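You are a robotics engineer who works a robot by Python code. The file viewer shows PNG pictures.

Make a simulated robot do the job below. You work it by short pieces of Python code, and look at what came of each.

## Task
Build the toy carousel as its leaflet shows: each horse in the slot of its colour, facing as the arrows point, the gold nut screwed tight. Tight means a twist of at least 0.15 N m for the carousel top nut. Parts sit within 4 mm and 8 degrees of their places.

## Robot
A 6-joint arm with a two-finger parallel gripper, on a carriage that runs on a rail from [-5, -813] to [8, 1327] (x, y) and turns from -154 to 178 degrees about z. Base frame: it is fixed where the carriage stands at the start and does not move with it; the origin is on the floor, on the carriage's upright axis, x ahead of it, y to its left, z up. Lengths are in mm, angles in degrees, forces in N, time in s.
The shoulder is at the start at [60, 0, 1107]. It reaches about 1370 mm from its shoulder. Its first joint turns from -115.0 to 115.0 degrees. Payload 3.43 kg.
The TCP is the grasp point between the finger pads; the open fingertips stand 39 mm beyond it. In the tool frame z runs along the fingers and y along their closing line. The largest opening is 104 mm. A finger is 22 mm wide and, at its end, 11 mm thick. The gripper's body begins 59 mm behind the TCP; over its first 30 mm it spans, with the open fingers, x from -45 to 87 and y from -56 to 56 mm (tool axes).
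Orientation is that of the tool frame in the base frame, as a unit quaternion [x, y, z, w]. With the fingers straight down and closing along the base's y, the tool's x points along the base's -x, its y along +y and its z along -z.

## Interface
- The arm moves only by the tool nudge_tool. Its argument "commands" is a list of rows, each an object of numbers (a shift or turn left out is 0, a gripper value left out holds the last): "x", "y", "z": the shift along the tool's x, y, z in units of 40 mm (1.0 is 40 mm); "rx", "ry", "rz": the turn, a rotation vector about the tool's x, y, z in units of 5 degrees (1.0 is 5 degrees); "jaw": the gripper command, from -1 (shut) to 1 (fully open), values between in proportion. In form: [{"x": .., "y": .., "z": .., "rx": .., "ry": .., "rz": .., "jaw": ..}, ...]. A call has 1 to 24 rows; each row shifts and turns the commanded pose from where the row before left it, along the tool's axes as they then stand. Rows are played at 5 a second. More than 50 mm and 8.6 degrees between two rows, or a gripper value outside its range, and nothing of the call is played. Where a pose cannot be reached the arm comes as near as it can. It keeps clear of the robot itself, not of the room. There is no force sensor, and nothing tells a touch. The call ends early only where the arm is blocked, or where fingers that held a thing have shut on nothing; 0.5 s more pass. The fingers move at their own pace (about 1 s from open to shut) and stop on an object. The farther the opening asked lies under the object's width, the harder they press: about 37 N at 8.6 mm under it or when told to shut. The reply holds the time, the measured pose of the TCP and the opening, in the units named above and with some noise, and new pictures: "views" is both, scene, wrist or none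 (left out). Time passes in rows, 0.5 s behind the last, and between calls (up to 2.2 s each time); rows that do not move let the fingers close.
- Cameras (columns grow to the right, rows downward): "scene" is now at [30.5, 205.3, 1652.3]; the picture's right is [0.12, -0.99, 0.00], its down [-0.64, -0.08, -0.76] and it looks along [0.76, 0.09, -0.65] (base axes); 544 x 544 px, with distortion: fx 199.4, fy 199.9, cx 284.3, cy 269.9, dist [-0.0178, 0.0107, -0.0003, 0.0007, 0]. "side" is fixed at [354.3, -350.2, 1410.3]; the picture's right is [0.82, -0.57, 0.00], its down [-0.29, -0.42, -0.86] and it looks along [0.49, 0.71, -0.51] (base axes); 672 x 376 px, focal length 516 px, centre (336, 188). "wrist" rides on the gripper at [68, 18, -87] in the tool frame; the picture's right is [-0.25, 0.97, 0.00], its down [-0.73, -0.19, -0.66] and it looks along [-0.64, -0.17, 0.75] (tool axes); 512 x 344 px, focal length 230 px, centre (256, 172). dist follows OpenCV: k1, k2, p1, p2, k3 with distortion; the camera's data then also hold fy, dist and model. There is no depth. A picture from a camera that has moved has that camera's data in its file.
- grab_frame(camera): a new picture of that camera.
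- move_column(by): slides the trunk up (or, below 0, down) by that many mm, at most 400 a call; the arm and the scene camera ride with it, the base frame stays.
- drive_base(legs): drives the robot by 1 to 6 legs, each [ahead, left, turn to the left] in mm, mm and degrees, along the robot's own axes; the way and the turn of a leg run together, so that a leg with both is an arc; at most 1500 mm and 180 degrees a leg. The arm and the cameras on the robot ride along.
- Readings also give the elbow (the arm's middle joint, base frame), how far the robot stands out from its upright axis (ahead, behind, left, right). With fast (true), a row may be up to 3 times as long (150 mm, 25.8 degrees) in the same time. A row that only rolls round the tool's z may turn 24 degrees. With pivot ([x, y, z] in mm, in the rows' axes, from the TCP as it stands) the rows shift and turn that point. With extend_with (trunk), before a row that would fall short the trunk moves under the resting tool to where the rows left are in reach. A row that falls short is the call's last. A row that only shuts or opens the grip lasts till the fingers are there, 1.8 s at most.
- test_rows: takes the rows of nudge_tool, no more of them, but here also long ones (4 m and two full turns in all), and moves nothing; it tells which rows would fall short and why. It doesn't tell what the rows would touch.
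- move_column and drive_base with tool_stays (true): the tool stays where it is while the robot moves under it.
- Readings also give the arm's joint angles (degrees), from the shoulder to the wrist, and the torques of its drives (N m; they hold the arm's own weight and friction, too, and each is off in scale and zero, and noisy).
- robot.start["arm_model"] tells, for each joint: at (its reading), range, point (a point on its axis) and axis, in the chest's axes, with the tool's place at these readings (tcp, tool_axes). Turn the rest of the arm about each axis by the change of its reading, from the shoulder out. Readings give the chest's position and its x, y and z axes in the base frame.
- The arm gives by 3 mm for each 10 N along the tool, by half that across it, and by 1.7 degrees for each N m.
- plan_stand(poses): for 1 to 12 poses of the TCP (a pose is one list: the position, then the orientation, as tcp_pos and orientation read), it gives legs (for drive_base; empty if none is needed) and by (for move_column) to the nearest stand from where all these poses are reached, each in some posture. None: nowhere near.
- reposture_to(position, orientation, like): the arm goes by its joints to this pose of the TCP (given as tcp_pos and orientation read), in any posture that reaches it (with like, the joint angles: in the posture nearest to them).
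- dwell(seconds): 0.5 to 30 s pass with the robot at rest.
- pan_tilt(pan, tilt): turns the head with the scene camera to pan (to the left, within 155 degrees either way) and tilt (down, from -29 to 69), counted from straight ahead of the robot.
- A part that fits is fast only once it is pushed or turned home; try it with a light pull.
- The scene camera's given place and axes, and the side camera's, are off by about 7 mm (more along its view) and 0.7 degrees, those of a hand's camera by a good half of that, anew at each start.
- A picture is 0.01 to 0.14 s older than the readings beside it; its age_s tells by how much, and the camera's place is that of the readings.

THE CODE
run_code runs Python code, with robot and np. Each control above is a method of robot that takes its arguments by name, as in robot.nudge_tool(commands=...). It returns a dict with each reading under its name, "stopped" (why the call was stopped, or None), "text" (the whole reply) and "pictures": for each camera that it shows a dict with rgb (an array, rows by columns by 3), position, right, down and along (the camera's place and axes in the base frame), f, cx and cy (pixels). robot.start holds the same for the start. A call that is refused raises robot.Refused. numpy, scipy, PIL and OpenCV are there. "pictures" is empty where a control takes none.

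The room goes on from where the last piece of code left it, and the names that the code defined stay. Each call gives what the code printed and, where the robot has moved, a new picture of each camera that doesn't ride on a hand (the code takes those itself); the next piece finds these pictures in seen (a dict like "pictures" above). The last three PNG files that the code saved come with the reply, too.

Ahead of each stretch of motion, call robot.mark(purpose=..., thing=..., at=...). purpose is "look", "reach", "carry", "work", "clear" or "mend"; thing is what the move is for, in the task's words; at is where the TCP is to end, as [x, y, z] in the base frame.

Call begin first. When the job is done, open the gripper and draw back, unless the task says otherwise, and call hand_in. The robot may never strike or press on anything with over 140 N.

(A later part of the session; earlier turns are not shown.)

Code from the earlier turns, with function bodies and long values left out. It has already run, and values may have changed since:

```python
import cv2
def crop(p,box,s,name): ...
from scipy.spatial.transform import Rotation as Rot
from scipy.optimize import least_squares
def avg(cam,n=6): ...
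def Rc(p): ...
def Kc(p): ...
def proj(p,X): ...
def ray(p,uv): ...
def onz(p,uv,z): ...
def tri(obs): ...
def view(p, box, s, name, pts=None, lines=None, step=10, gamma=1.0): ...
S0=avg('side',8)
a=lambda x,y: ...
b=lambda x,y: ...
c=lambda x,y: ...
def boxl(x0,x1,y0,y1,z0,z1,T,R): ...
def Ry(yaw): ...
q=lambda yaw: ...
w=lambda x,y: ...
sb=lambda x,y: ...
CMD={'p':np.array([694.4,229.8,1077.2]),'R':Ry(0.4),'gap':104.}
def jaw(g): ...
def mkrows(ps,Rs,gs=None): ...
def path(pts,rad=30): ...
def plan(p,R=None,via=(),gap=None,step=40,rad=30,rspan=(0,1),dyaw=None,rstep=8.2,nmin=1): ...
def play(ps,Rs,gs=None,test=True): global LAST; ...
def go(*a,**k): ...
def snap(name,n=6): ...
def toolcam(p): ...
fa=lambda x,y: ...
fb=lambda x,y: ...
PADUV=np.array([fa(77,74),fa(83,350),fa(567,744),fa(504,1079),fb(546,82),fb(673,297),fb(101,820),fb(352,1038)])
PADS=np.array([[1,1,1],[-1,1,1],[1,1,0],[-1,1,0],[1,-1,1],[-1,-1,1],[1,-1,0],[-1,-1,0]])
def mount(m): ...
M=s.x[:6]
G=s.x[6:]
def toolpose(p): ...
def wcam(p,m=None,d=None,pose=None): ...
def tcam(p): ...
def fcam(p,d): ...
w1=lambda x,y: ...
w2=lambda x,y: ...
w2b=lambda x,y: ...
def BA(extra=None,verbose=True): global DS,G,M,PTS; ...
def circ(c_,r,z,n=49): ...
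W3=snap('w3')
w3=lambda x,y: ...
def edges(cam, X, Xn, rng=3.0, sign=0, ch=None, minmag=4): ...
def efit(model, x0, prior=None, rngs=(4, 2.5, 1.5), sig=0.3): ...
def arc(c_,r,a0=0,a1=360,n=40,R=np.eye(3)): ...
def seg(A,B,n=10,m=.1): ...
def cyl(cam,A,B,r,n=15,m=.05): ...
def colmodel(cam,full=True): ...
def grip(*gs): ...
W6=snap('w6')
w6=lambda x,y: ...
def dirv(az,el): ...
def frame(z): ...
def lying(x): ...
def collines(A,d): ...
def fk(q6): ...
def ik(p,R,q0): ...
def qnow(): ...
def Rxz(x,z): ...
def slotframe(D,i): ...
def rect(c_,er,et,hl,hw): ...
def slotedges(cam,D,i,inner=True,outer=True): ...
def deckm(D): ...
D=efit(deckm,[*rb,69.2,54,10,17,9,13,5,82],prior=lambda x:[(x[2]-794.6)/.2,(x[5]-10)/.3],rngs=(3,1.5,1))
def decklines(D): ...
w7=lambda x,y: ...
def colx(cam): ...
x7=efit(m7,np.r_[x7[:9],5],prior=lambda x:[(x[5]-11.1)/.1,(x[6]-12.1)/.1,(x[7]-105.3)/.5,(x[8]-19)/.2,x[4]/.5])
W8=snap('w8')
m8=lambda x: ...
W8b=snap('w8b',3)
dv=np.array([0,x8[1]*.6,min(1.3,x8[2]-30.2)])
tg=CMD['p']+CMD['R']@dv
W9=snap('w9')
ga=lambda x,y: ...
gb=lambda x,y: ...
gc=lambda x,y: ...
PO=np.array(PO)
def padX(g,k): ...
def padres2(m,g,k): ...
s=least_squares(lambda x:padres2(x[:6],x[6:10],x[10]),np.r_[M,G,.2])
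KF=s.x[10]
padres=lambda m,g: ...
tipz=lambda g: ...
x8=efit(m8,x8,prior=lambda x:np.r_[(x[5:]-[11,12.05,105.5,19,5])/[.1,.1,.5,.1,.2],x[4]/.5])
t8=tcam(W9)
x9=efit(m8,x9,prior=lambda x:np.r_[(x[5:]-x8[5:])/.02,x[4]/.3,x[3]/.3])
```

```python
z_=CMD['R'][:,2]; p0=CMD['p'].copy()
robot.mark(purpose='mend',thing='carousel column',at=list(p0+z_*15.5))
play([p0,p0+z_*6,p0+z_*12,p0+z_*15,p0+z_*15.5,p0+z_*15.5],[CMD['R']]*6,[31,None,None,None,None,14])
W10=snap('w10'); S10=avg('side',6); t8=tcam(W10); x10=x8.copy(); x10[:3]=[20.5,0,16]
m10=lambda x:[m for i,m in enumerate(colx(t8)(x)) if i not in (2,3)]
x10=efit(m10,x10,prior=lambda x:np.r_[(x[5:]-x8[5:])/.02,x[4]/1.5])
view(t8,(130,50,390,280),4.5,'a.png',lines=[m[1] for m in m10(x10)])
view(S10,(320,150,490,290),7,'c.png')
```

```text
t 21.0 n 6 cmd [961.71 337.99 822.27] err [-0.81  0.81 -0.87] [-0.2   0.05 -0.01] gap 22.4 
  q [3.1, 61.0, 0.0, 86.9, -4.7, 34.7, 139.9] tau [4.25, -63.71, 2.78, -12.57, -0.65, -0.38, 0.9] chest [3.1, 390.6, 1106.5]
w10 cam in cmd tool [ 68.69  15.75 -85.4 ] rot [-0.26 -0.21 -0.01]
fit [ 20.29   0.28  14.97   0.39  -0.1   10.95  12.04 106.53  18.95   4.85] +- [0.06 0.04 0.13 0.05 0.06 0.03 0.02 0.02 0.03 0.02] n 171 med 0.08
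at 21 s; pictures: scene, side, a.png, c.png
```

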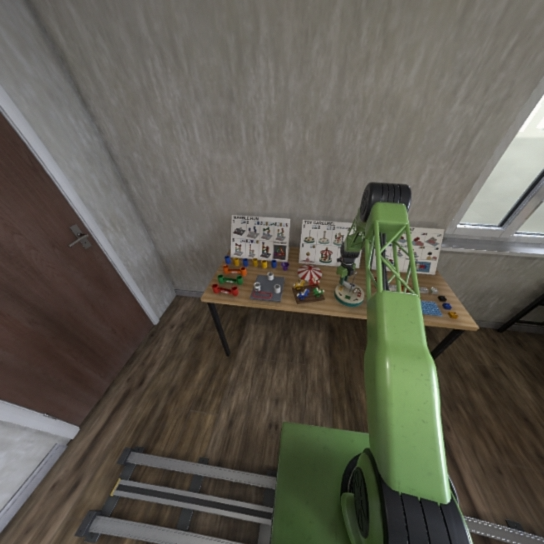

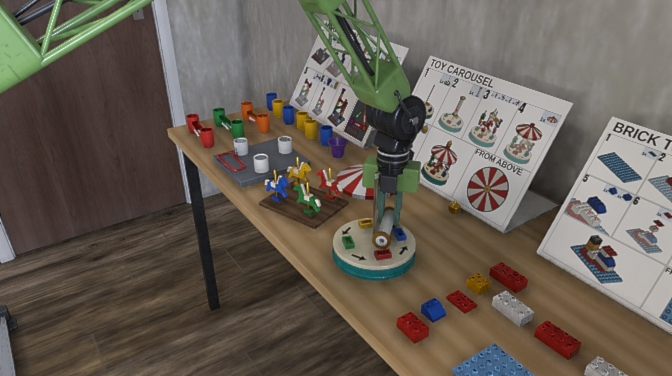

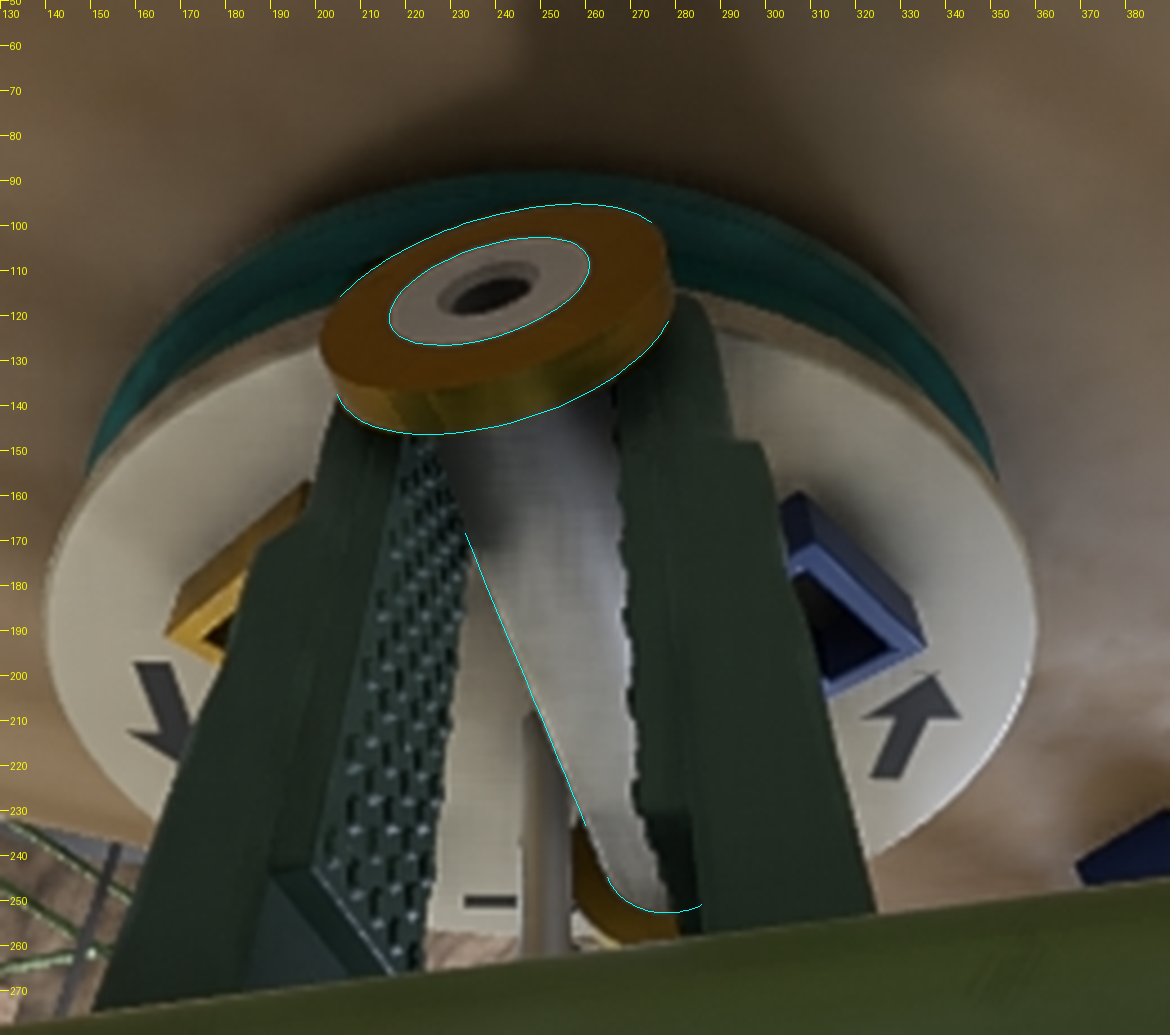

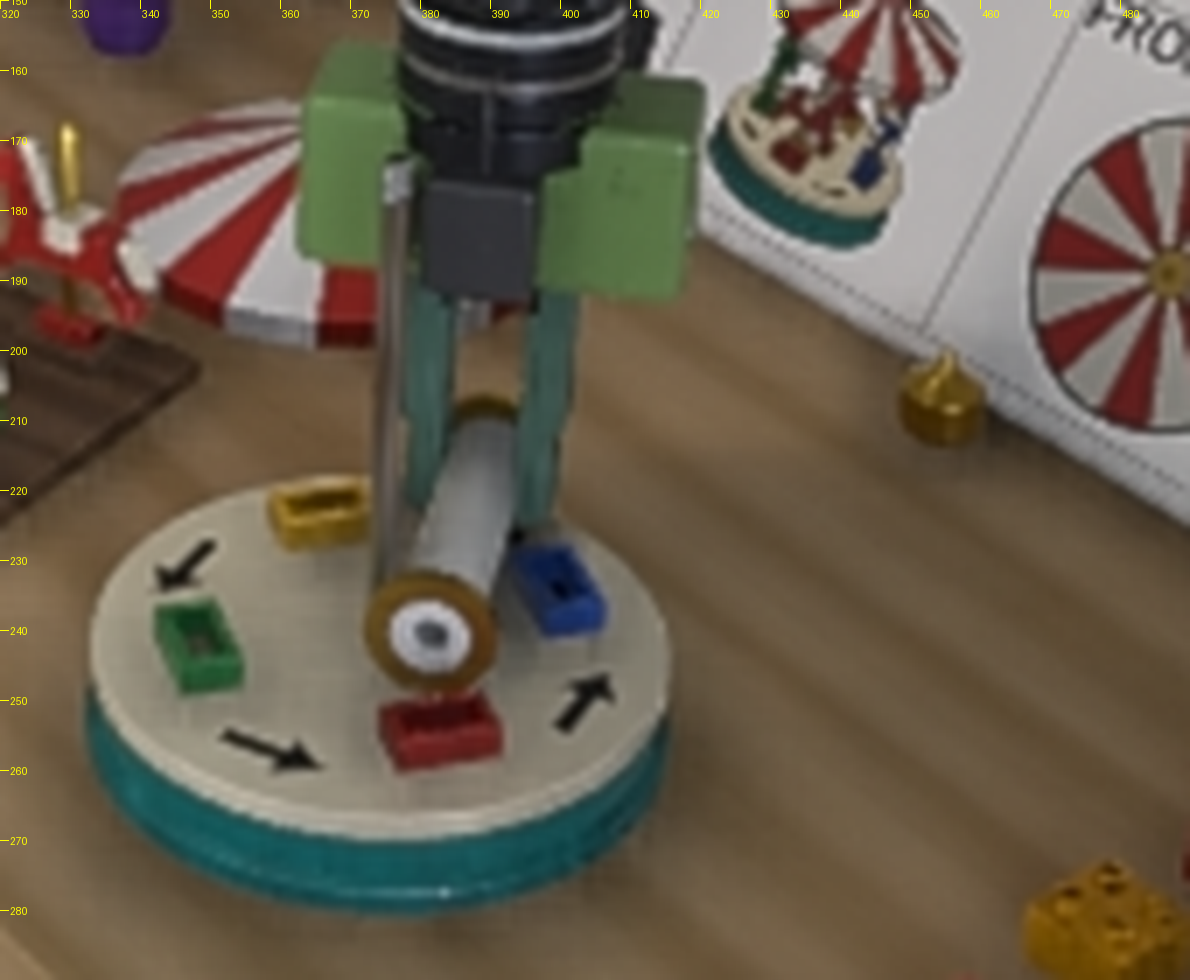

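```python
rod=PTS['rodtop'].copy()
RODP=np.c_[np.full(40,rod[0]),np.full(40,rod[1]),np.linspace(795,948.7,40)]
def dbox(P,lo,hi): return np.linalg.norm(np.maximum(0,np.maximum(np.array(lo)-P,P-np.array(hi))),axis=1)
def dcyl(P,r,z0,z1): return np.hypot(np.maximum(0,np.hypot(P[:,0],P[:,1])-r),np.maximum(0,np.maximum(z0-P[:,2],P[:,2]-z1)))
def handd(Pw,p,R,g):
    P=(Pw-p)@R; tz=tipz(g)
    return {'body':dbox(P,[-45,-57,-112],[26,57,-59]).min(),'cam':dbox(P,[26,-5,-120],[88,42,-66]).min(),'fl':dcyl(P,45,-150,-100).min(),'wr':dcyl(P,68,-280,-140).min(),
      'fing':min(dbox(P,[-11,g/2,-59],[11,g/2+14.5,tz]).min(),dbox(P,[-11,-g/2-14.5,-59],[11,-g/2,tz]).min())}
Rf=Rxz([0,0,1],dirv(90,0)); p0=CMD['p'].copy(); y_=CMD['R'][:,1]
plook=np.array([rod[0]+35,rod[1]-40,1058])
pl=plan(plook,Rf,via=[p0+[0,0,22]+y_*3,p0+[0,0,130]+y_*25,[962,290,1060]],rad=45,step=24,rspan=(.25,1),rstep=7.5)
qq=qnow()
for p_,R_ in zip(*pl[:2]):
    qq,e=ik(p_,R_,qq); P=((RODP-p_)@R_-[0,0,15])[:,[1,2,0]]
    print(p_.round(0),qq.round(0),{k:int(v) for k,v in handd(RODP,p_,R_,23).items()},min(dcyl(P,12,-90,20).min(),dcyl(P,19,-90,-85).min()).round(1))
print(robot.test_rows(commands=mkrows(*pl))['text'])
```

```text
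[963. 337. 834.] [  3.  60.  87.  -4.  35. 139.] {'body': 29, 'cam': 101, 'fl': 34, 'wr': 32, 'fing': 58} 8.5
[965. 334. 857.] [  3.  59.  87.  -4.  37. 139.] {'body': 29, 'cam': 102, 'fl': 37, 'wr': 54, 'fing': 58} 12.5
[968. 330. 880.] [  4.  58.  86.  -4.  39. 139.] {'body': 29, 'cam': 103, 'fl': 50, 'wr': 76, 'fing': 58} 17.2
[971. 327. 898.] [  5.  56.  87.   1.  38. 132.] {'body': 26, 'cam': 102, 'fl': 61, 'wr': 91, 'fing': 59} 21.5
[973. 325. 913.] [  6.  55.  88.  12.  37. 119.] {'body': 26, 'cam': 101, 'fl': 68, 'wr': 100, 'fing': 55} 25.4
[974. 323. 928.] [  8.  54.  88.  23.  38. 106.] {'body': 32, 'cam': 102, 'fl': 77, 'wr': 110, 'fing': 53} 29.0
[975. 320. 942.] [10. 54. 89. 33. 40. 94.] {'body': 41, 'cam': 107, 'fl': 87, 'wr': 121, 'fing': 53} 32.2
[975. 317. 957.] [11. 53. 89. 42. 44. 83.] {'body': 52, 'cam': 113, 'fl': 98, 'wr': 132, 'fing': 54} 35.0
[974. 314. 971.] [13. 53. 89. 49. 48. 74.] {'body': 63, 'cam': 120, 'fl': 109, 'wr': 143, 'fing': 56} 37.2
[973. 310. 986.] [14. 53. 88. 55. 54. 66.] {'body': 73, 'cam': 129, 'fl': 119, 'wr': 153, 'fing': 59} 38.8
[ 971.  306. 1000.] [16. 54. 88. 59. 60. 60.] {'body': 83, 'cam': 138, 'fl': 129, 'wr': 163, 'fing': 63} 39.7
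[ 969.  302. 1014.] [17. 54. 87. 62. 66. 55.] {'body': 92, 'cam': 147, 'fl': 138, 'wr': 171, 'fing': 70} 40.3
[ 967.  299. 1028.] [18. 55. 86. 65. 72. 51.] {'body': 101, 'cam': 157, 'fl': 145, 'wr': 177, 'fing': 79} 40.8
[ 965.  295. 1043.] [19. 56. 85. 68. 79. 47.] {'body': 108, 'cam': 167, 'fl': 152, 'wr': 182, 'fing': 90} 41.6
[ 959.  288. 1055.] [20. 57. 84. 70. 86. 44.] {'body': 115, 'cam': 175, 'fl': 157, 'wr': 186, 'fing': 99} 42.4
[ 948.  279. 1059.] [21. 58. 84. 71. 92. 40.] {'body': 118, 'cam': 176, 'fl': 158, 'wr': 187, 'fing': 101} 39.0
[ 937.  270. 1058.] [21. 60. 84. 72. 99. 36.] {'body': 117, 'cam': 174, 'fl': 157, 'wr': 186, 'fing': 99} 33.2
[ 931.  265. 1058.] [ 22.  61.  83.  72. 102.  34.] {'body': 118, 'cam': 174, 'fl': 156, 'wr': 185, 'fing': 99} 30.8
would fall short: row 17, 18 (row 17: the arm would meet the robot's body; short by 4.0 mm and 2.0 degrees; no clear posture reaches the last pose from here; it does with the tool turned by [0.0, 0.0, 15.0] degrees about the base axes; with extend_with the robot looks for a place from which the rows are in reach)
at 21 s; pictures: scene, side
```

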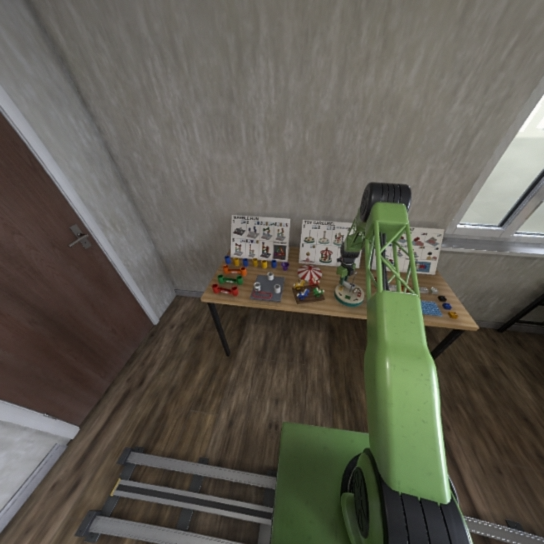

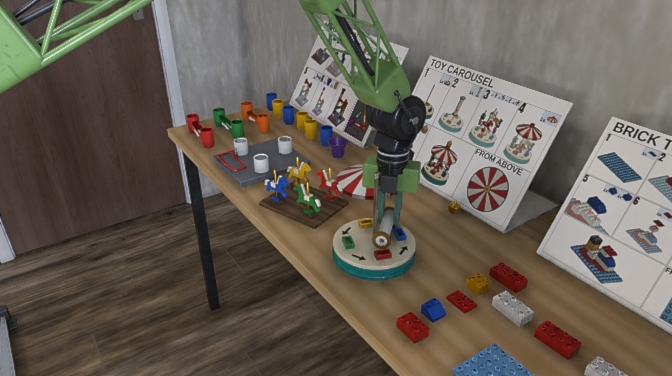

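```python
Rf=Rxz([0,0,1],dirv(10,0))
plook=np.r_[rod[:2],1058]-Rf@[0,-34,40]
pl=plan(plook,Rf,via=[p0+[0,0,22]+y_*3,p0+[0,0,130]+y_*27,[955,280,1062]],rad=50,step=24,rspan=(.25,1),rstep=6.5)
qq=qnow()
for p_,R_ in zip(*pl[:2]):
    qq,e=ik(p_,R_,qq); P=((RODP-p_)@R_-[0,0,15])[:,[1,2,0]]
    print(p_.round(0),qq.round(0),{k:int(v) for k,v in handd(RODP,p_,R_,23).items()},min(dcyl(P,12,-90,20).min(),dcyl(P,19,-90,-85).min()).round(1))
ex=[np.r_[rod[:2],z]-Rf[:,2]*15 for z in (1050,884)]
for e_ in ex: print(ik(e_,Rf,qq))
print(robot.test_rows(commands=mkrows(pl[0]+ex,pl[1]+[Rf]*2))['text'])
```

```text
[963. 337. 834.] [  3.  60.  87.  -4.  35. 139.] {'body': 29, 'cam': 101, 'fl': 34, 'wr': 31, 'fing': 58} 8.5
[966. 334. 857.] [  3.  59.  87.  -4.  37. 139.] {'body': 29, 'cam': 102, 'fl': 37, 'wr': 53, 'fing': 58} 12.6
[969. 330. 879.] [  4.  58.  86.  -4.  39. 139.] {'body': 29, 'cam': 103, 'fl': 49, 'wr': 76, 'fing': 58} 17.7
[972. 326. 902.] [  4.  56.  86.  -4.  41. 138.] {'body': 33, 'cam': 106, 'fl': 68, 'wr': 98, 'fing': 59} 21.6
[974. 323. 918.] [  5.  54.  88.   1.  35. 135.] {'body': 35, 'cam': 105, 'fl': 73, 'wr': 106, 'fing': 59} 22.0
[975. 320. 934.] [  6.  53.  91.   7.  29. 130.] {'body': 39, 'cam': 106, 'fl': 80, 'wr': 113, 'fing': 58} 22.3
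[975. 316. 949.] [  7.  51.  94.  17.  23. 122.] {'body': 45, 'cam': 109, 'fl': 87, 'wr': 121, 'fing': 58} 22.9
[974. 312. 965.] [  8.  49.  97.  33.  18. 108.] {'body': 53, 'cam': 114, 'fl': 94, 'wr': 128, 'fing': 59} 23.9
[973. 308. 980.] [  8.  48. 100.  57.  15.  85.] {'body': 60, 'cam': 120, 'fl': 102, 'wr': 136, 'fing': 62} 25.0
[970. 303. 995.] [  9.  47. 103.  86.  15.  57.] {'body': 68, 'cam': 128, 'fl': 110, 'wr': 143, 'fing': 67} 26.3
[ 967.  298. 1010.] [ 10.  46. 106. 109.  19.  36.] {'body': 75, 'cam': 136, 'fl': 117, 'wr': 149, 'fing': 73} 27.9
[ 963.  293. 1025.] [ 11.  45. 108. 123.  24.  23.] {'body': 83, 'cam': 145, 'fl': 125, 'wr': 155, 'fing': 81} 29.8
[ 957.  287. 1039.] [ 12.  44. 111. 132.  31.  15.] {'body': 90, 'cam': 154, 'fl': 132, 'wr': 160, 'fing': 89} 32.0
[ 947.  282. 1050.] [ 13.  44. 114. 139.  39.  10.] {'body': 97, 'cam': 160, 'fl': 138, 'wr': 166, 'fing': 94} 33.8
[ 933.  278. 1057.] [ 14.  44. 117. 144.  47.   6.] {'body': 101, 'cam': 164, 'fl': 142, 'wr': 170, 'fing': 96} 33.6
[ 918.  274. 1060.] [ 15.  44. 120. 147.  56.   4.] {'body': 105, 'cam': 165, 'fl': 144, 'wr': 173, 'fing': 96} 31.6
[ 902.  271. 1060.] [ 15.  45. 123. 150.  65.   2.] {'body': 107, 'cam': 166, 'fl': 146, 'wr': 175, 'fing': 94} 28.9
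[ 886.  269. 1059.] [ 16.  47. 126. 152.  75.   1.] {'body': 110, 'cam': 168, 'fl': 149, 'wr': 179, 'fing': 95} 27.8
[ 870.  266. 1058.] [ 16.  49. 128. 154.  84.   0.] {'body': 115, 'cam': 171, 'fl': 153, 'wr': 183, 'fing': 97} 28.9
[ 862.  265. 1058.] [ 16.  50. 129. 154.  89.   0.] {'body': 118, 'cam': 174, 'fl': 156, 'wr': 185, 'fing': 99} 30.2
(array([ 12.04,  50.58, 128.07, 158.33,  88.75,   0.49]), np.float64(3.410605131648481e-13))
(array([ 12.04,  65.94, 123.45, 158.07,  98.72,  -3.5 ]), np.float64(4.95333551953081e-10))
every row is in reach
at 21 s; pictures: scene, side
```

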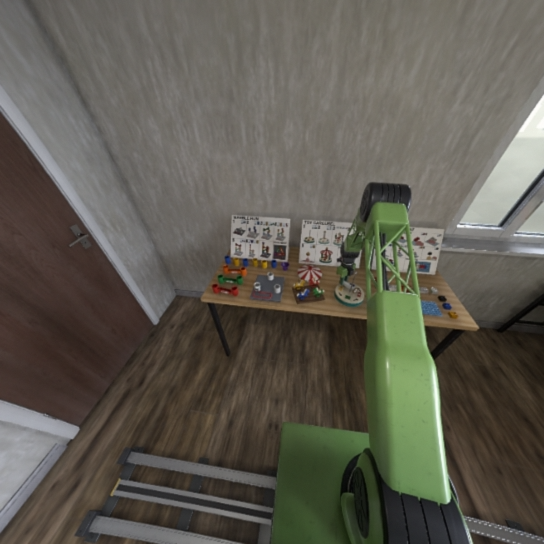

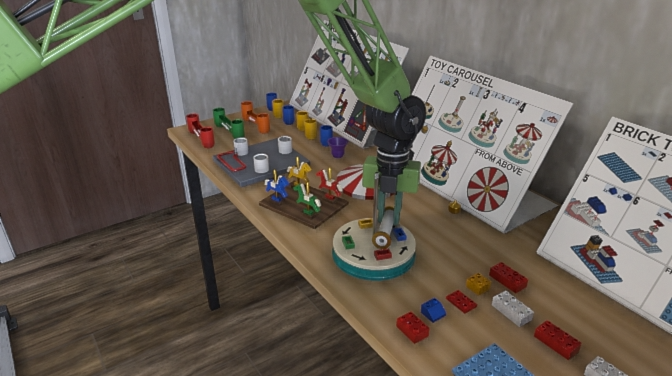

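```python
for tl in (-1.5,1.5):
    Rt_=Rf@Rot.from_euler('y',tl,degrees=True).as_matrix()
    print(tl,robot.test_rows(commands=mkrows(pl[0]+ex,pl[1]+[Rt_]*2))['text'])
ps,Rs,_=plan(plook,Rf,via=[p0+[0,0,22]+y_*3,p0+[0,0,130]+y_*27,[955,280,1062]],rad=50,step=22,rspan=(.25,1),rstep=5.6)
tot=Rot.from_matrix(Rf@CMD['R'].T).magnitude()
Rs=[Rot.from_euler('z',26*np.sin(np.pi*Rot.from_matrix(R_@CMD['R'].T).magnitude()/tot),degrees=True).as_matrix()@R_ for R_ in Rs]
qq=qnow(); Q=[];dm=[]
for p_,R_ in zip(ps,Rs):
    qq,e=ik(p_,R_,qq); Q.append(qq); P=((RODP-p_)@R_-[0,0,15])[:,[1,2,0]]
    dm.append(min(min(handd(RODP,p_,R_,23).values()),dcyl(P,12,-90,20).min(),dcyl(P,19,-90,-85).min()))
print(len(ps),np.abs(np.diff(Q,axis=0)).max(0),np.min(Q,0),np.array(dm).round(0))
tr=robot.test_rows(commands=mkrows(ps,Rs))['text']; print(tr)
assert tr.startswith('every') and min(dm)>5
robot.mark(purpose='carry',thing='carousel column',at=list(plook))
play(ps,Rs)
W11=snap('w11'); S11=avg('side',8); t8=tcam(W11)
x11=efit(m10,x10,prior=lambda x:np.r_[(x[5:]-x8[5:])/.02,x[4]/3])
view(wcam(W11),(0,0,512,344),2.5,'a.png',step=20,pts=list(PTS.values()))
view(t8,(180,80,310,280),6,'b.png',lines=[m[1] for m in m10(x11)])
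view(S11,(320,100,430,220),9,'c.png')
```

```text
-1.5 every row is in reach
1.5 every row is in reach
23 [ 1.35  1.61  3.83 12.91  8.41 14.82] [ 3.25 45.51 85.75 -4.12 25.6   0.4 ] [ 8. 12. 17. 20. 26. 32. 38. 44. 48. 51. 53. 54. 53. 52. 50. 47. 42. 37. 32. 28. 27. 29. 30.]
every row is in reach
t 26.0 n 23 cmd [ 862.48  265.05 1058.  ] err [-0.08  0.65  0.6 ] [-0.17  0.07  0.22] gap 22.1 
  q [15.9, 49.6, 0.0, 129.3, 154.4, 88.9, 0.3] tau [4.22, -51.41, 2.58, -5.82, -0.61, 1.22, 0.9] chest [3.1, 390.6, 1106.5]
w11 cam in cmd tool [ 68.9   16.32 -86.22] rot [ 0.07 -0.02 -0.06]
fit [ 20.2    0.22  15.26   0.11   0.11  10.98  12.04 106.53  18.93   4.86] +- [0.06 0.04 0.12 0.05 0.05 0.02 0.02 0.02 0.02 0.02] n 172 med 0.12
at 26 s; pictures: scene, side, a.png, b.png, c.png
```

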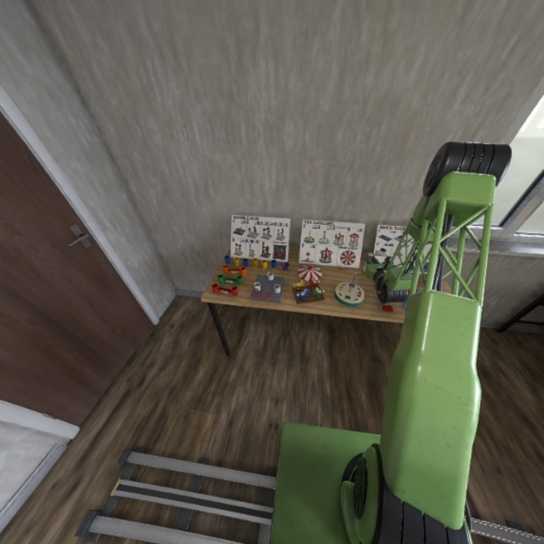

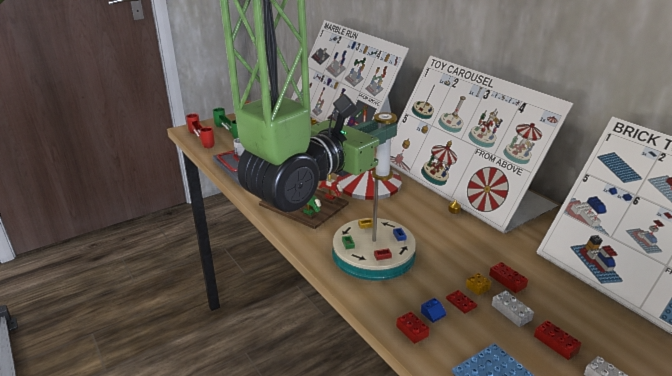

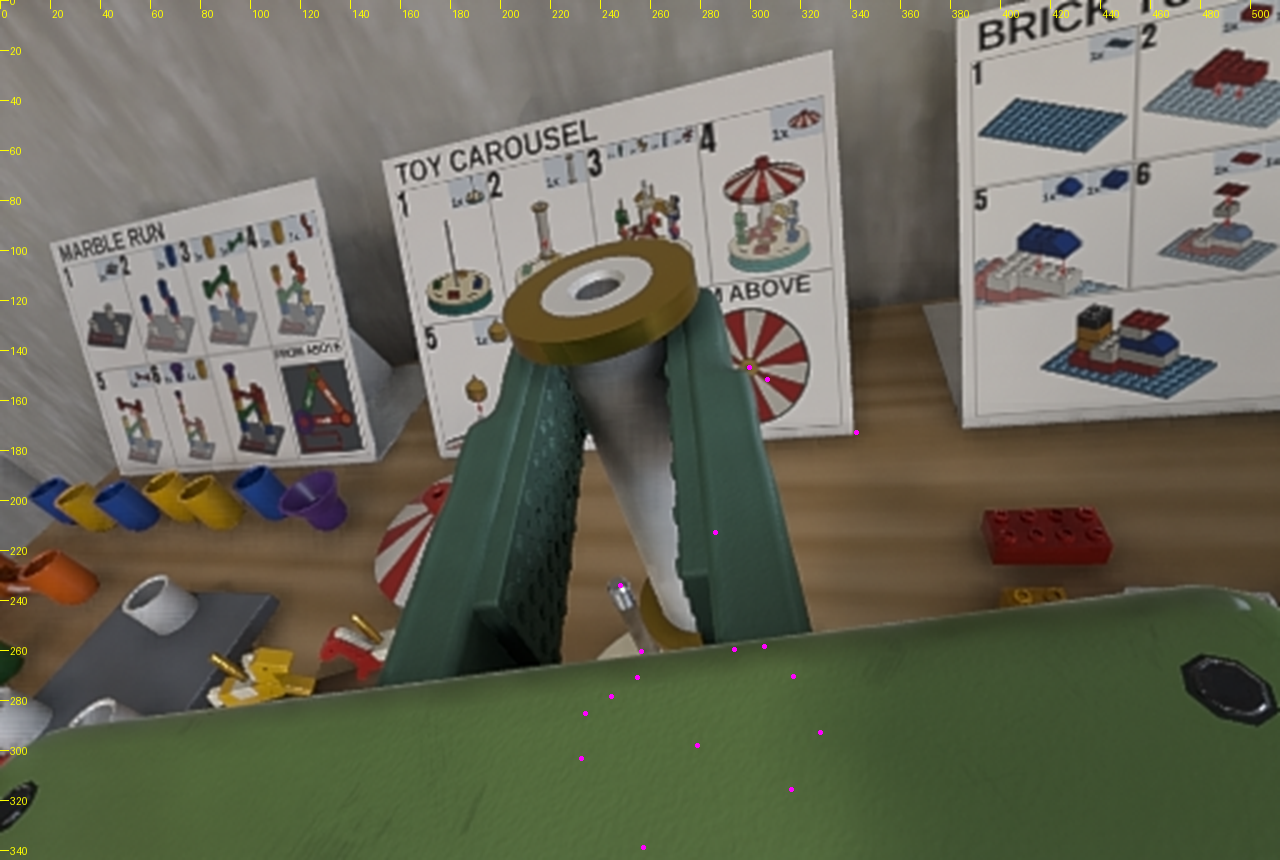

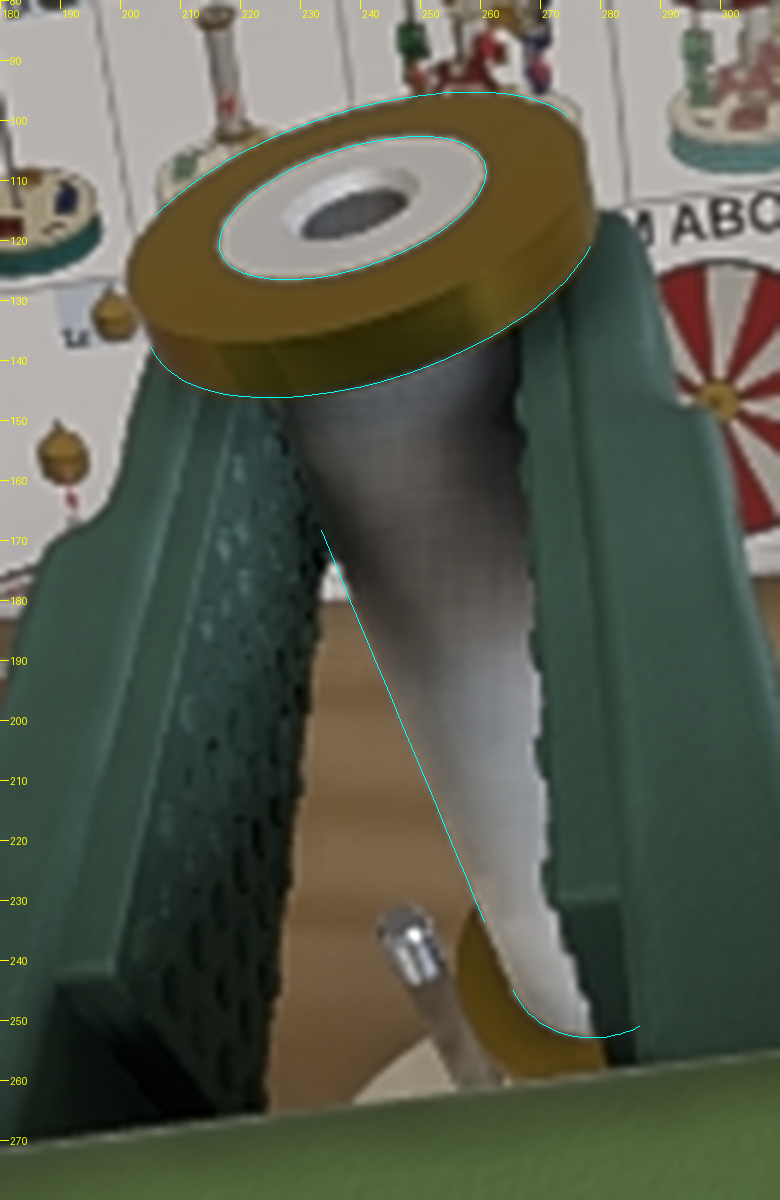

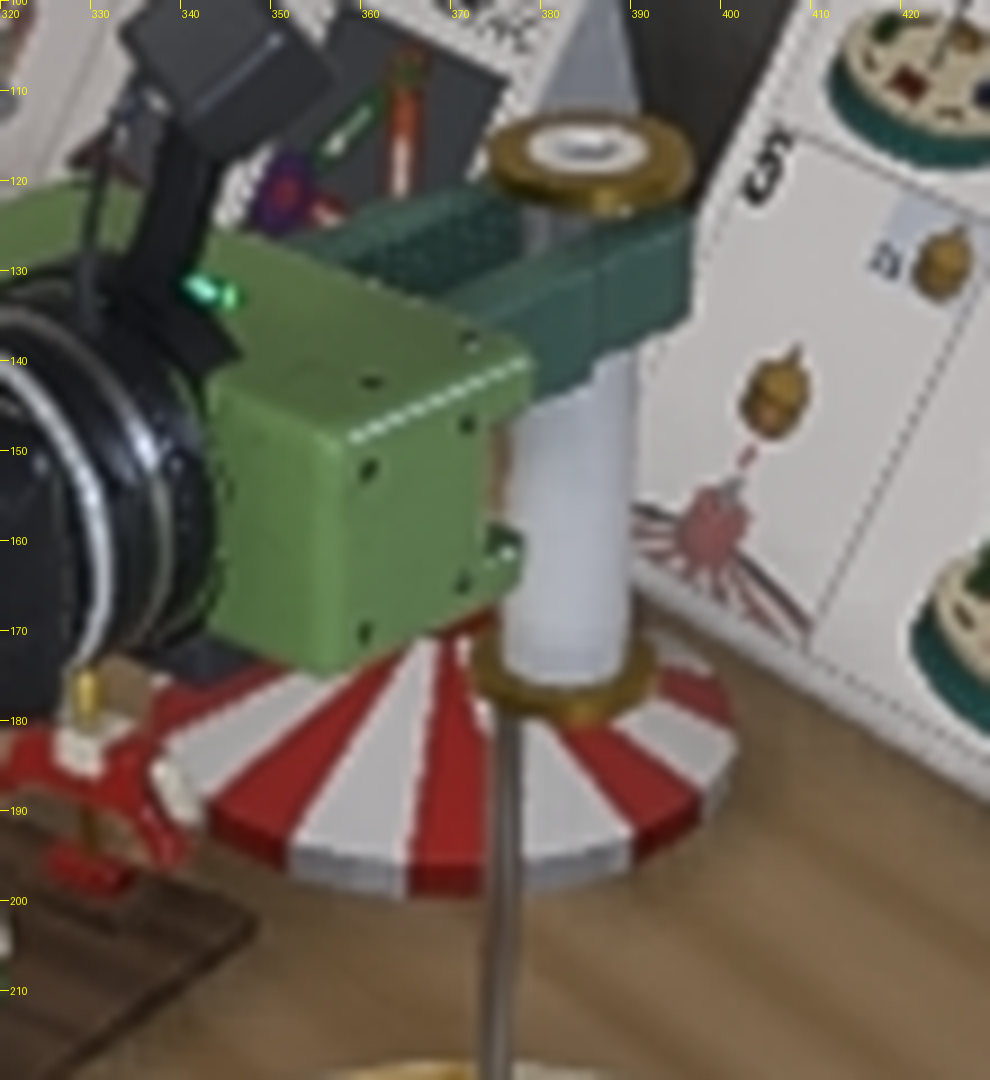

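```python
w11=lambda x,y:(180+x/6,80+y/6)
c11=wcam(W11)
def rodm(cam,z0,z1,r=4.): return lambda x:cyl(cam,[x[0],x[1],z0],[x[0],x[1],z1],x[2])
print('rod top by w11',onz(c11,w11(403,922),948.7))
xr=efit(rodm(c11,885,925),[*rod[:2],4],prior=lambda x:[(x[0]-rod[0])/.5],rngs=(2,1.5))
s0=fcam(S0,DS); xs=efit(rodm(s0,810,880),[*rod[:2],4],prior=lambda x:[(x[:2]-rod[:2])@[.64,.77]/.1],rngs=(1.5,1.2))
def colside(cam,lo=15,hi=45):
    # x: top centre (3), tilt (2)
    def f(x):
        Rr=Rot.from_rotvec([x[3],x[4],0],degrees=True).as_matrix(); c_=x[:3]; z=Rr[:,2]
        return [(cam,*arc(c_,11,R=Rr)),(cam,*arc(c_-z*106,12.05,160,300,15,R=Rr))]+cyl(cam,c_-z*102,c_-z*92,12.05,6)+cyl(cam,c_-z*85,c_-z*55,12.05,12)[:1]
    return f
s11=fcam(S11,DS); top=c11['t']+c11['Rt']@x11[:3]; print('top by wrist',top,'axis',c11['Rt']@dirv(*x11[3:5])*100)
xc=efit(colside(s11),np.r_[top,0,0],prior=lambda x:[(x[2]-top[2])/.3,x[3]/.5,x[4]/.5],rngs=(2,1.5))
view(s11,(350,100,420,200),10,'c.png',lines=[m[1] for m in colside(s11)(xc)])
bot_t=x11[:3]-111*dirv(*x11[3:5]); print('bottom in tool',bot_t,'world',c11['t']+c11['Rt']@bot_t)
tg=np.r_[rod[:2],952.7]-Rf@bot_t; print(tg)
robot.mark(purpose='carry',thing='carousel column',at=list(tg))
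go(tg,via=[tg+[-3,-5,10]],step=14,rad=10)
W12=snap('w12'); S12=avg('side',8); c12=wcam(W12); s12=fcam(S12,DS)
top=c12['t']+c12['Rt']@x11[:3]; print('top by wrist',top,'axis',c12['Rt']@dirv(*x11[3:5])*100)
xc2=efit(colside(s12),np.r_[top,0,0],prior=lambda x:[(x[2]-top[2])/.3,x[3]/.5,x[4]/.5],rngs=(2,1.5))
view(s12,(340,100,410,220),9,'b.png',lines=[m[1] for m in colside(s12)(xc2)]+[np.array([[*xs[:2],800],[*xs[:2],1070]])])
view(c12,(0,0,512,344),2.5,'a.png',step=20,pts=list(PTS.values()))
```

```text
rod top by w11 [896.62 306.51 948.7 ]
fit [895.96 306.97   3.5 ] +- [0.5  0.35 0.08] n 27 med 0.14
fit [895.84 305.58   4.07] +- [0.12 0.12 0.14] n 29 med 0.09
top by wrist [ 877.79  268.96 1078.81] axis [  0.24  -0.04 100.  ]
fit [ 872.91  261.82 1082.19    0.09    0.03] +- [1.64 1.9  1.06 0.29 0.26] n 81 med 0.09
bottom in tool [-90.8    0.02  15.05] world [877.52 269.01 967.81]
[ 881.13  302.88 1043.5 ]
t 27.3 n 5 cmd [ 881.13  302.88 1043.5 ] err [-1.73 -0.28 -0.6 ] [-0.17  0.07  0.22] gap 22.1 
  q [12.2, 51.2, 0.0, 128.0, 158.0, 89.1, 0.1] tau [4.53, -54.04, 2.86, -5.66, -0.72, 1.22, 0.88] chest [3.4, 390.6, 1106.5]
w12 cam in cmd tool [ 67.2   17.43 -87.08] rot [ 0.1  -0.13 -0.13]
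top by wrist [ 895.25  305.72 1062.75] axis [  0.4    0.12 100.  ]
fit [ 889.87  297.47 1067.92    0.03   -0.08] +- [1.73 2.07 1.13 0.3  0.26] n 81 med 0.12
at 27 s; pictures: scene, side, c.png, b.png, a.png
```

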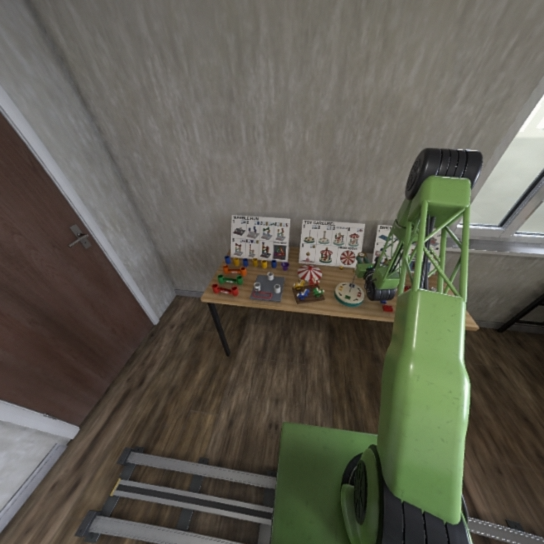

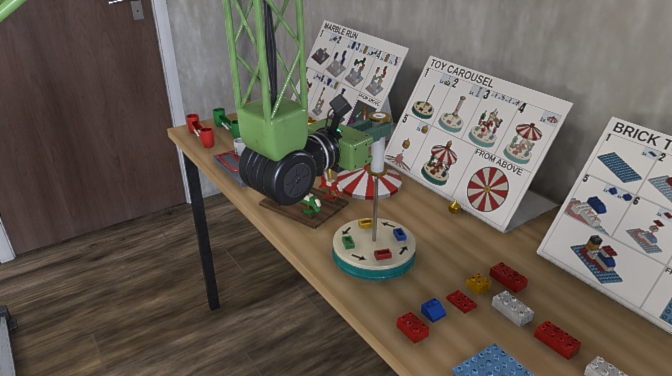

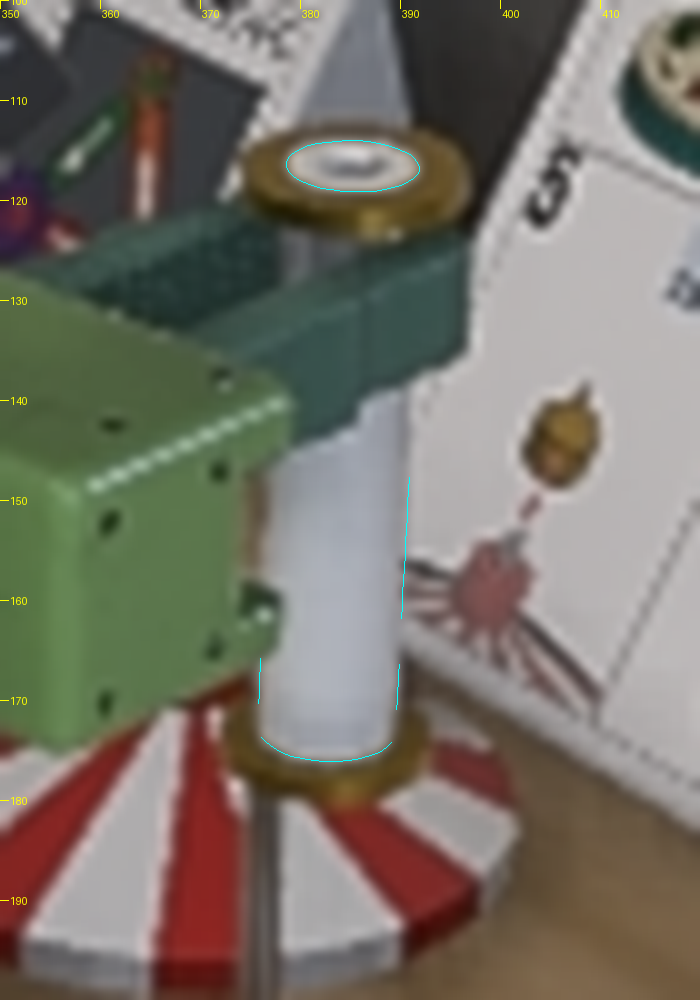

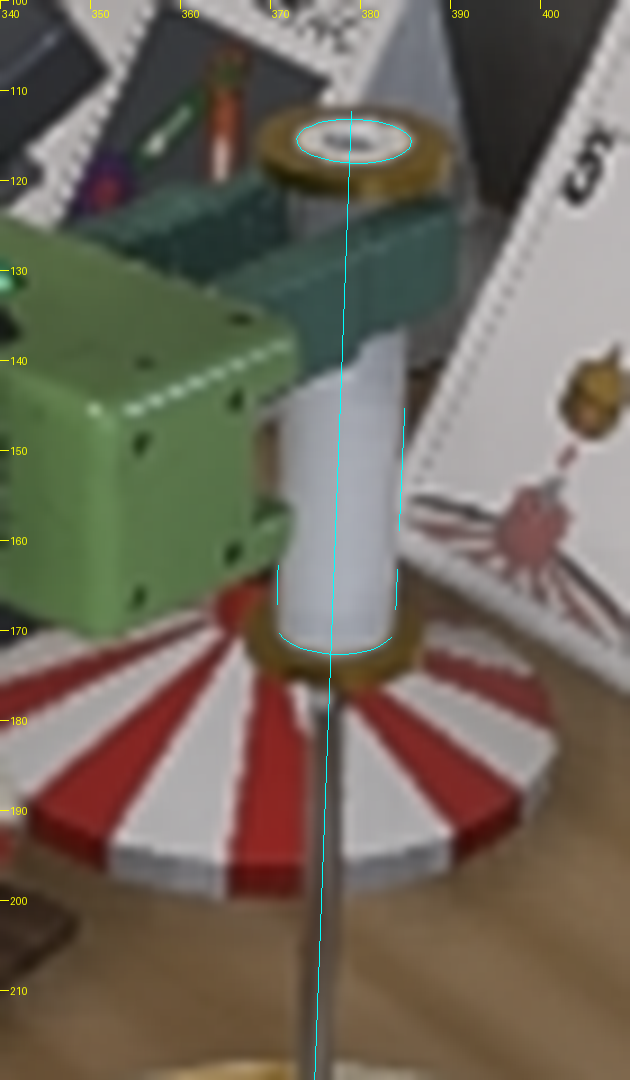

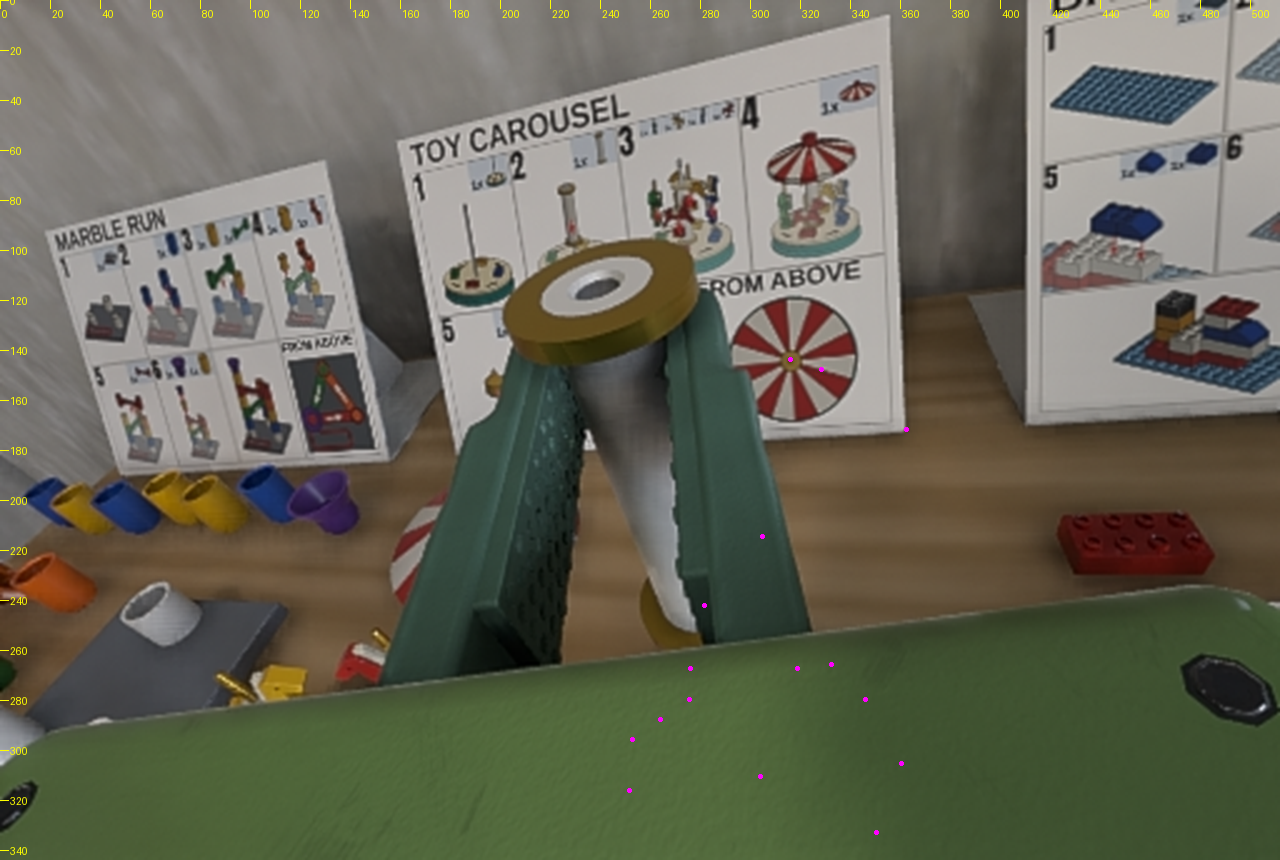

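```python
def gray(p): return cv2.cvtColor(p['f32'].astype(np.float32),cv2.COLOR_RGB2GRAY)
BL=onz(s0,(381.5,159.5),PTS['leafc'][2]); nl=np.cross(BL-PTS['leafc'],PTS['leafm']-PTS['leafc']); nl/=np.linalg.norm(nl); print(nl)
def onpl(p,uv,P0,n): d_=ray(p,uv); return p['position']+d_*((P0-p['position'])@n)/(d_@n)
polys={'m':[(55,245),(313,183),(370,455),(124,470)],'c':[(388,163),(829,54),(849,430),(770,430),(735,270),(680,225),(560,245),(485,300),(480,400),(437,420)],'b':[(960,30),(1160,10),(1160,410),(966,423)]}
cor=[]
for k,pg in polys.items():
    pg=np.array(pg)/2.5; mask=np.zeros((344,512),np.uint8); cv2.fillPoly(mask,[pg.round().astype(np.int32)],1)
    dst=proj(c12,[onpl(c11,u,PTS['leafm'],nl) for u in pg]); H,_=cv2.findHomography(pg-.5,dst-.5)
    g1=gray(W11); g2=gray(W12)*gray(W11)[mask>0].mean()
    for it in range(3):
        wv=cv2.warpPerspective(gray(W12),H,(512,344),flags=cv2.INTER_CUBIC|cv2.WARP_INVERSE_MAP); wv*=g1[mask>0].mean()/wv[mask>0].mean()
        pts=cv2.goodFeaturesToTrack(g1,120,.01,4,mask=mask)
        p2,st,_=cv2.calcOpticalFlowPyrLK(np.clip(g1,0,255).astype(np.uint8),np.clip(wv,0,255).astype(np.uint8),pts,None,winSize=(11,11),maxLevel=2 if it==0 else 0)
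        p2=cv2.perspectiveTransform(p2,H); H,inl=cv2.findHomography(pts,p2,cv2.RANSAC,.4)
    ok=inl.ravel()>0; cor.append((pts[ok,0]+.5,p2[ok,0]+.5)); print(k,ok.sum(),len(ok))
rays=[np.array([ray(c11,u) for u in c_[0]]) for c_ in cor]
def res(x):
    cb=wcam(W12,d=x[:6]); o=[]
    for i,(c_,rr) in enumerate(zip(cor,rays)):
        e=x[6+3*i:9+3*i]; n=Rot.from_rotvec([0,e[1],e[2]],degrees=True).apply(nl); P0=PTS['leafm']+nl*e[0]
        X=c11['position']+rr*(((P0-c11['position'])@n)/(rr@n))[:,None]
        o.append(((proj(cb,X)-c_[1])/.15).ravel())
    return np.r_[np.concatenate(o),x[:3]/.9,x[3:6]/.15,x[6]/2]
s=least_squares(res,np.zeros(15)); print(s.x,np.sqrt(np.diag(np.linalg.inv(s.jac.T@s.jac)))[:6],np.sqrt(np.mean(s.fun**2)))
cb=wcam(W12,d=s.x[:6]); bw=cb['t']+cb['Rt']@bot_t; print('bottom',bw,'axis',cb['Rt']@dirv(*x11[3:5])*100)
for nm,cc,ss,xx in (('11',c11,s11,xc),('12',cb,s12,xc2)):
    tw=cc['t']+cc['Rt']@x11[:3]; print(nm,tw,'side',onz(ss,proj(ss,xx[:3])[0],tw[2]))
print('rod in tool at 11',(np.r_[896.6,306.6,948.7]-c11['t'])@c11['Rt'])
view(c11,(232,222,272,265),20,'a.png',lines=[circ([896.6,306.6],4,948.7),circ([896.6,306.6],4,935)],step=5)
```

```text
[ 0.9  -0.01 -0.45]
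m 120 120
c 118 120
b 101 120
[ 0.55  0.21  0.54  0.09 -0.04  0.05 -0.09  1.83 -0.04 -1.3   3.79  0.6   0.57  3.54  0.08] [0.28 0.53 0.29 0.01 0.03 0.01] 0.514922535559943
bottom [895.43 305.95 952.3 ] axis [  0.32  -0.03 100.  ]
11 [ 877.79  268.96 1078.81] side [ 878.31  268.11 1078.81]
12 [ 895.79  305.91 1063.3 ] side [ 897.16  306.18 1063.3 ]
rod in tool at 11 [-109.87  -33.68   40.42]
at 27 s; pictures: a.png
```

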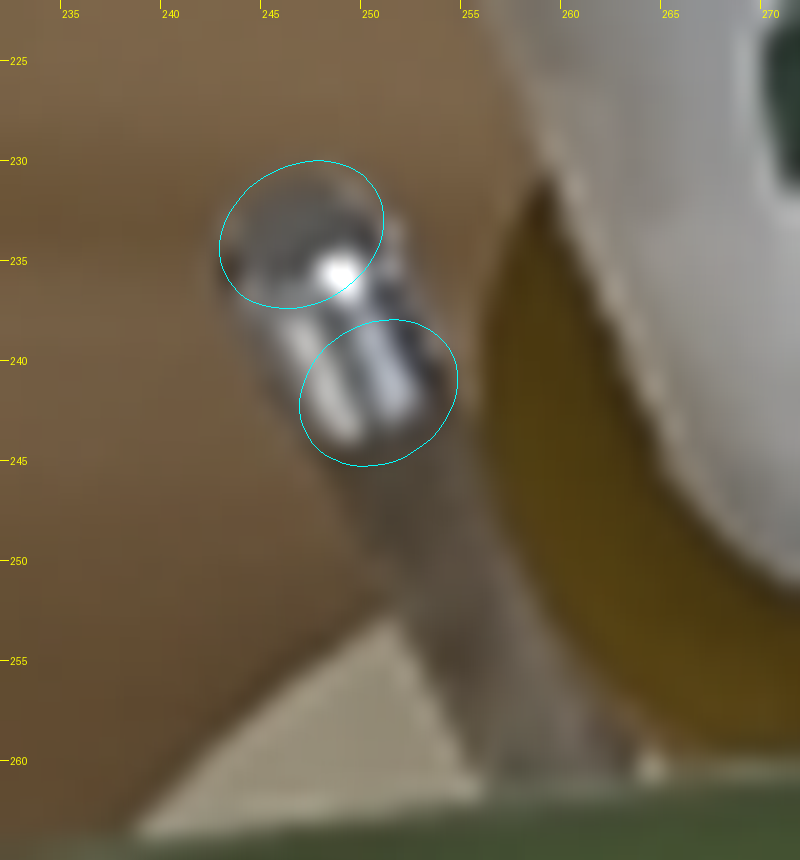

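```python
robot.mark(purpose='carry',thing='carousel column',at=[881.2,303.2,886])
go(CMD['p']+[0,.3,-12],step=4)
W13=snap('w13'); S13=avg('side',6); t8=tcam(W13)
x13=efit(m10,x11,prior=lambda x:np.r_[(x[5:]-x8[5:])/.02,x[4]/3])
view(fcam(S13,DS),(320,100,430,290),6,'b.png',lines=[np.array([[*xs[:2],800],[*xs[:2],1070]])]+decklines(D))
```

```text
t 28.6 n 5 cmd [ 881.13  303.18 1031.5 ] err [ 0.07  0.32 -0.6 ] [-0.26  0.22  0.14] gap 22.1 
  q [12.1, 52.2, 0.0, 127.8, 158.2, 89.7, -0.3] tau [4.19, -54.58, 2.73, -5.52, -0.93, 1.33, 0.94] chest [3.3, 390.5, 1106.5]
w13 cam in cmd tool [ 69.5   17.1  -86.62] rot [ 0.07 -0.24 -0.21]
fit [ 20.18   0.23  15.27   0.06   0.11  10.98  12.04 106.53  18.93   4.86] +- [0.06 0.04 0.12 0.05 0.05 0.02 0.02 0.02 0.02 0.03] n 175 med 0.14
at 29 s; pictures: scene, side, b.png
```

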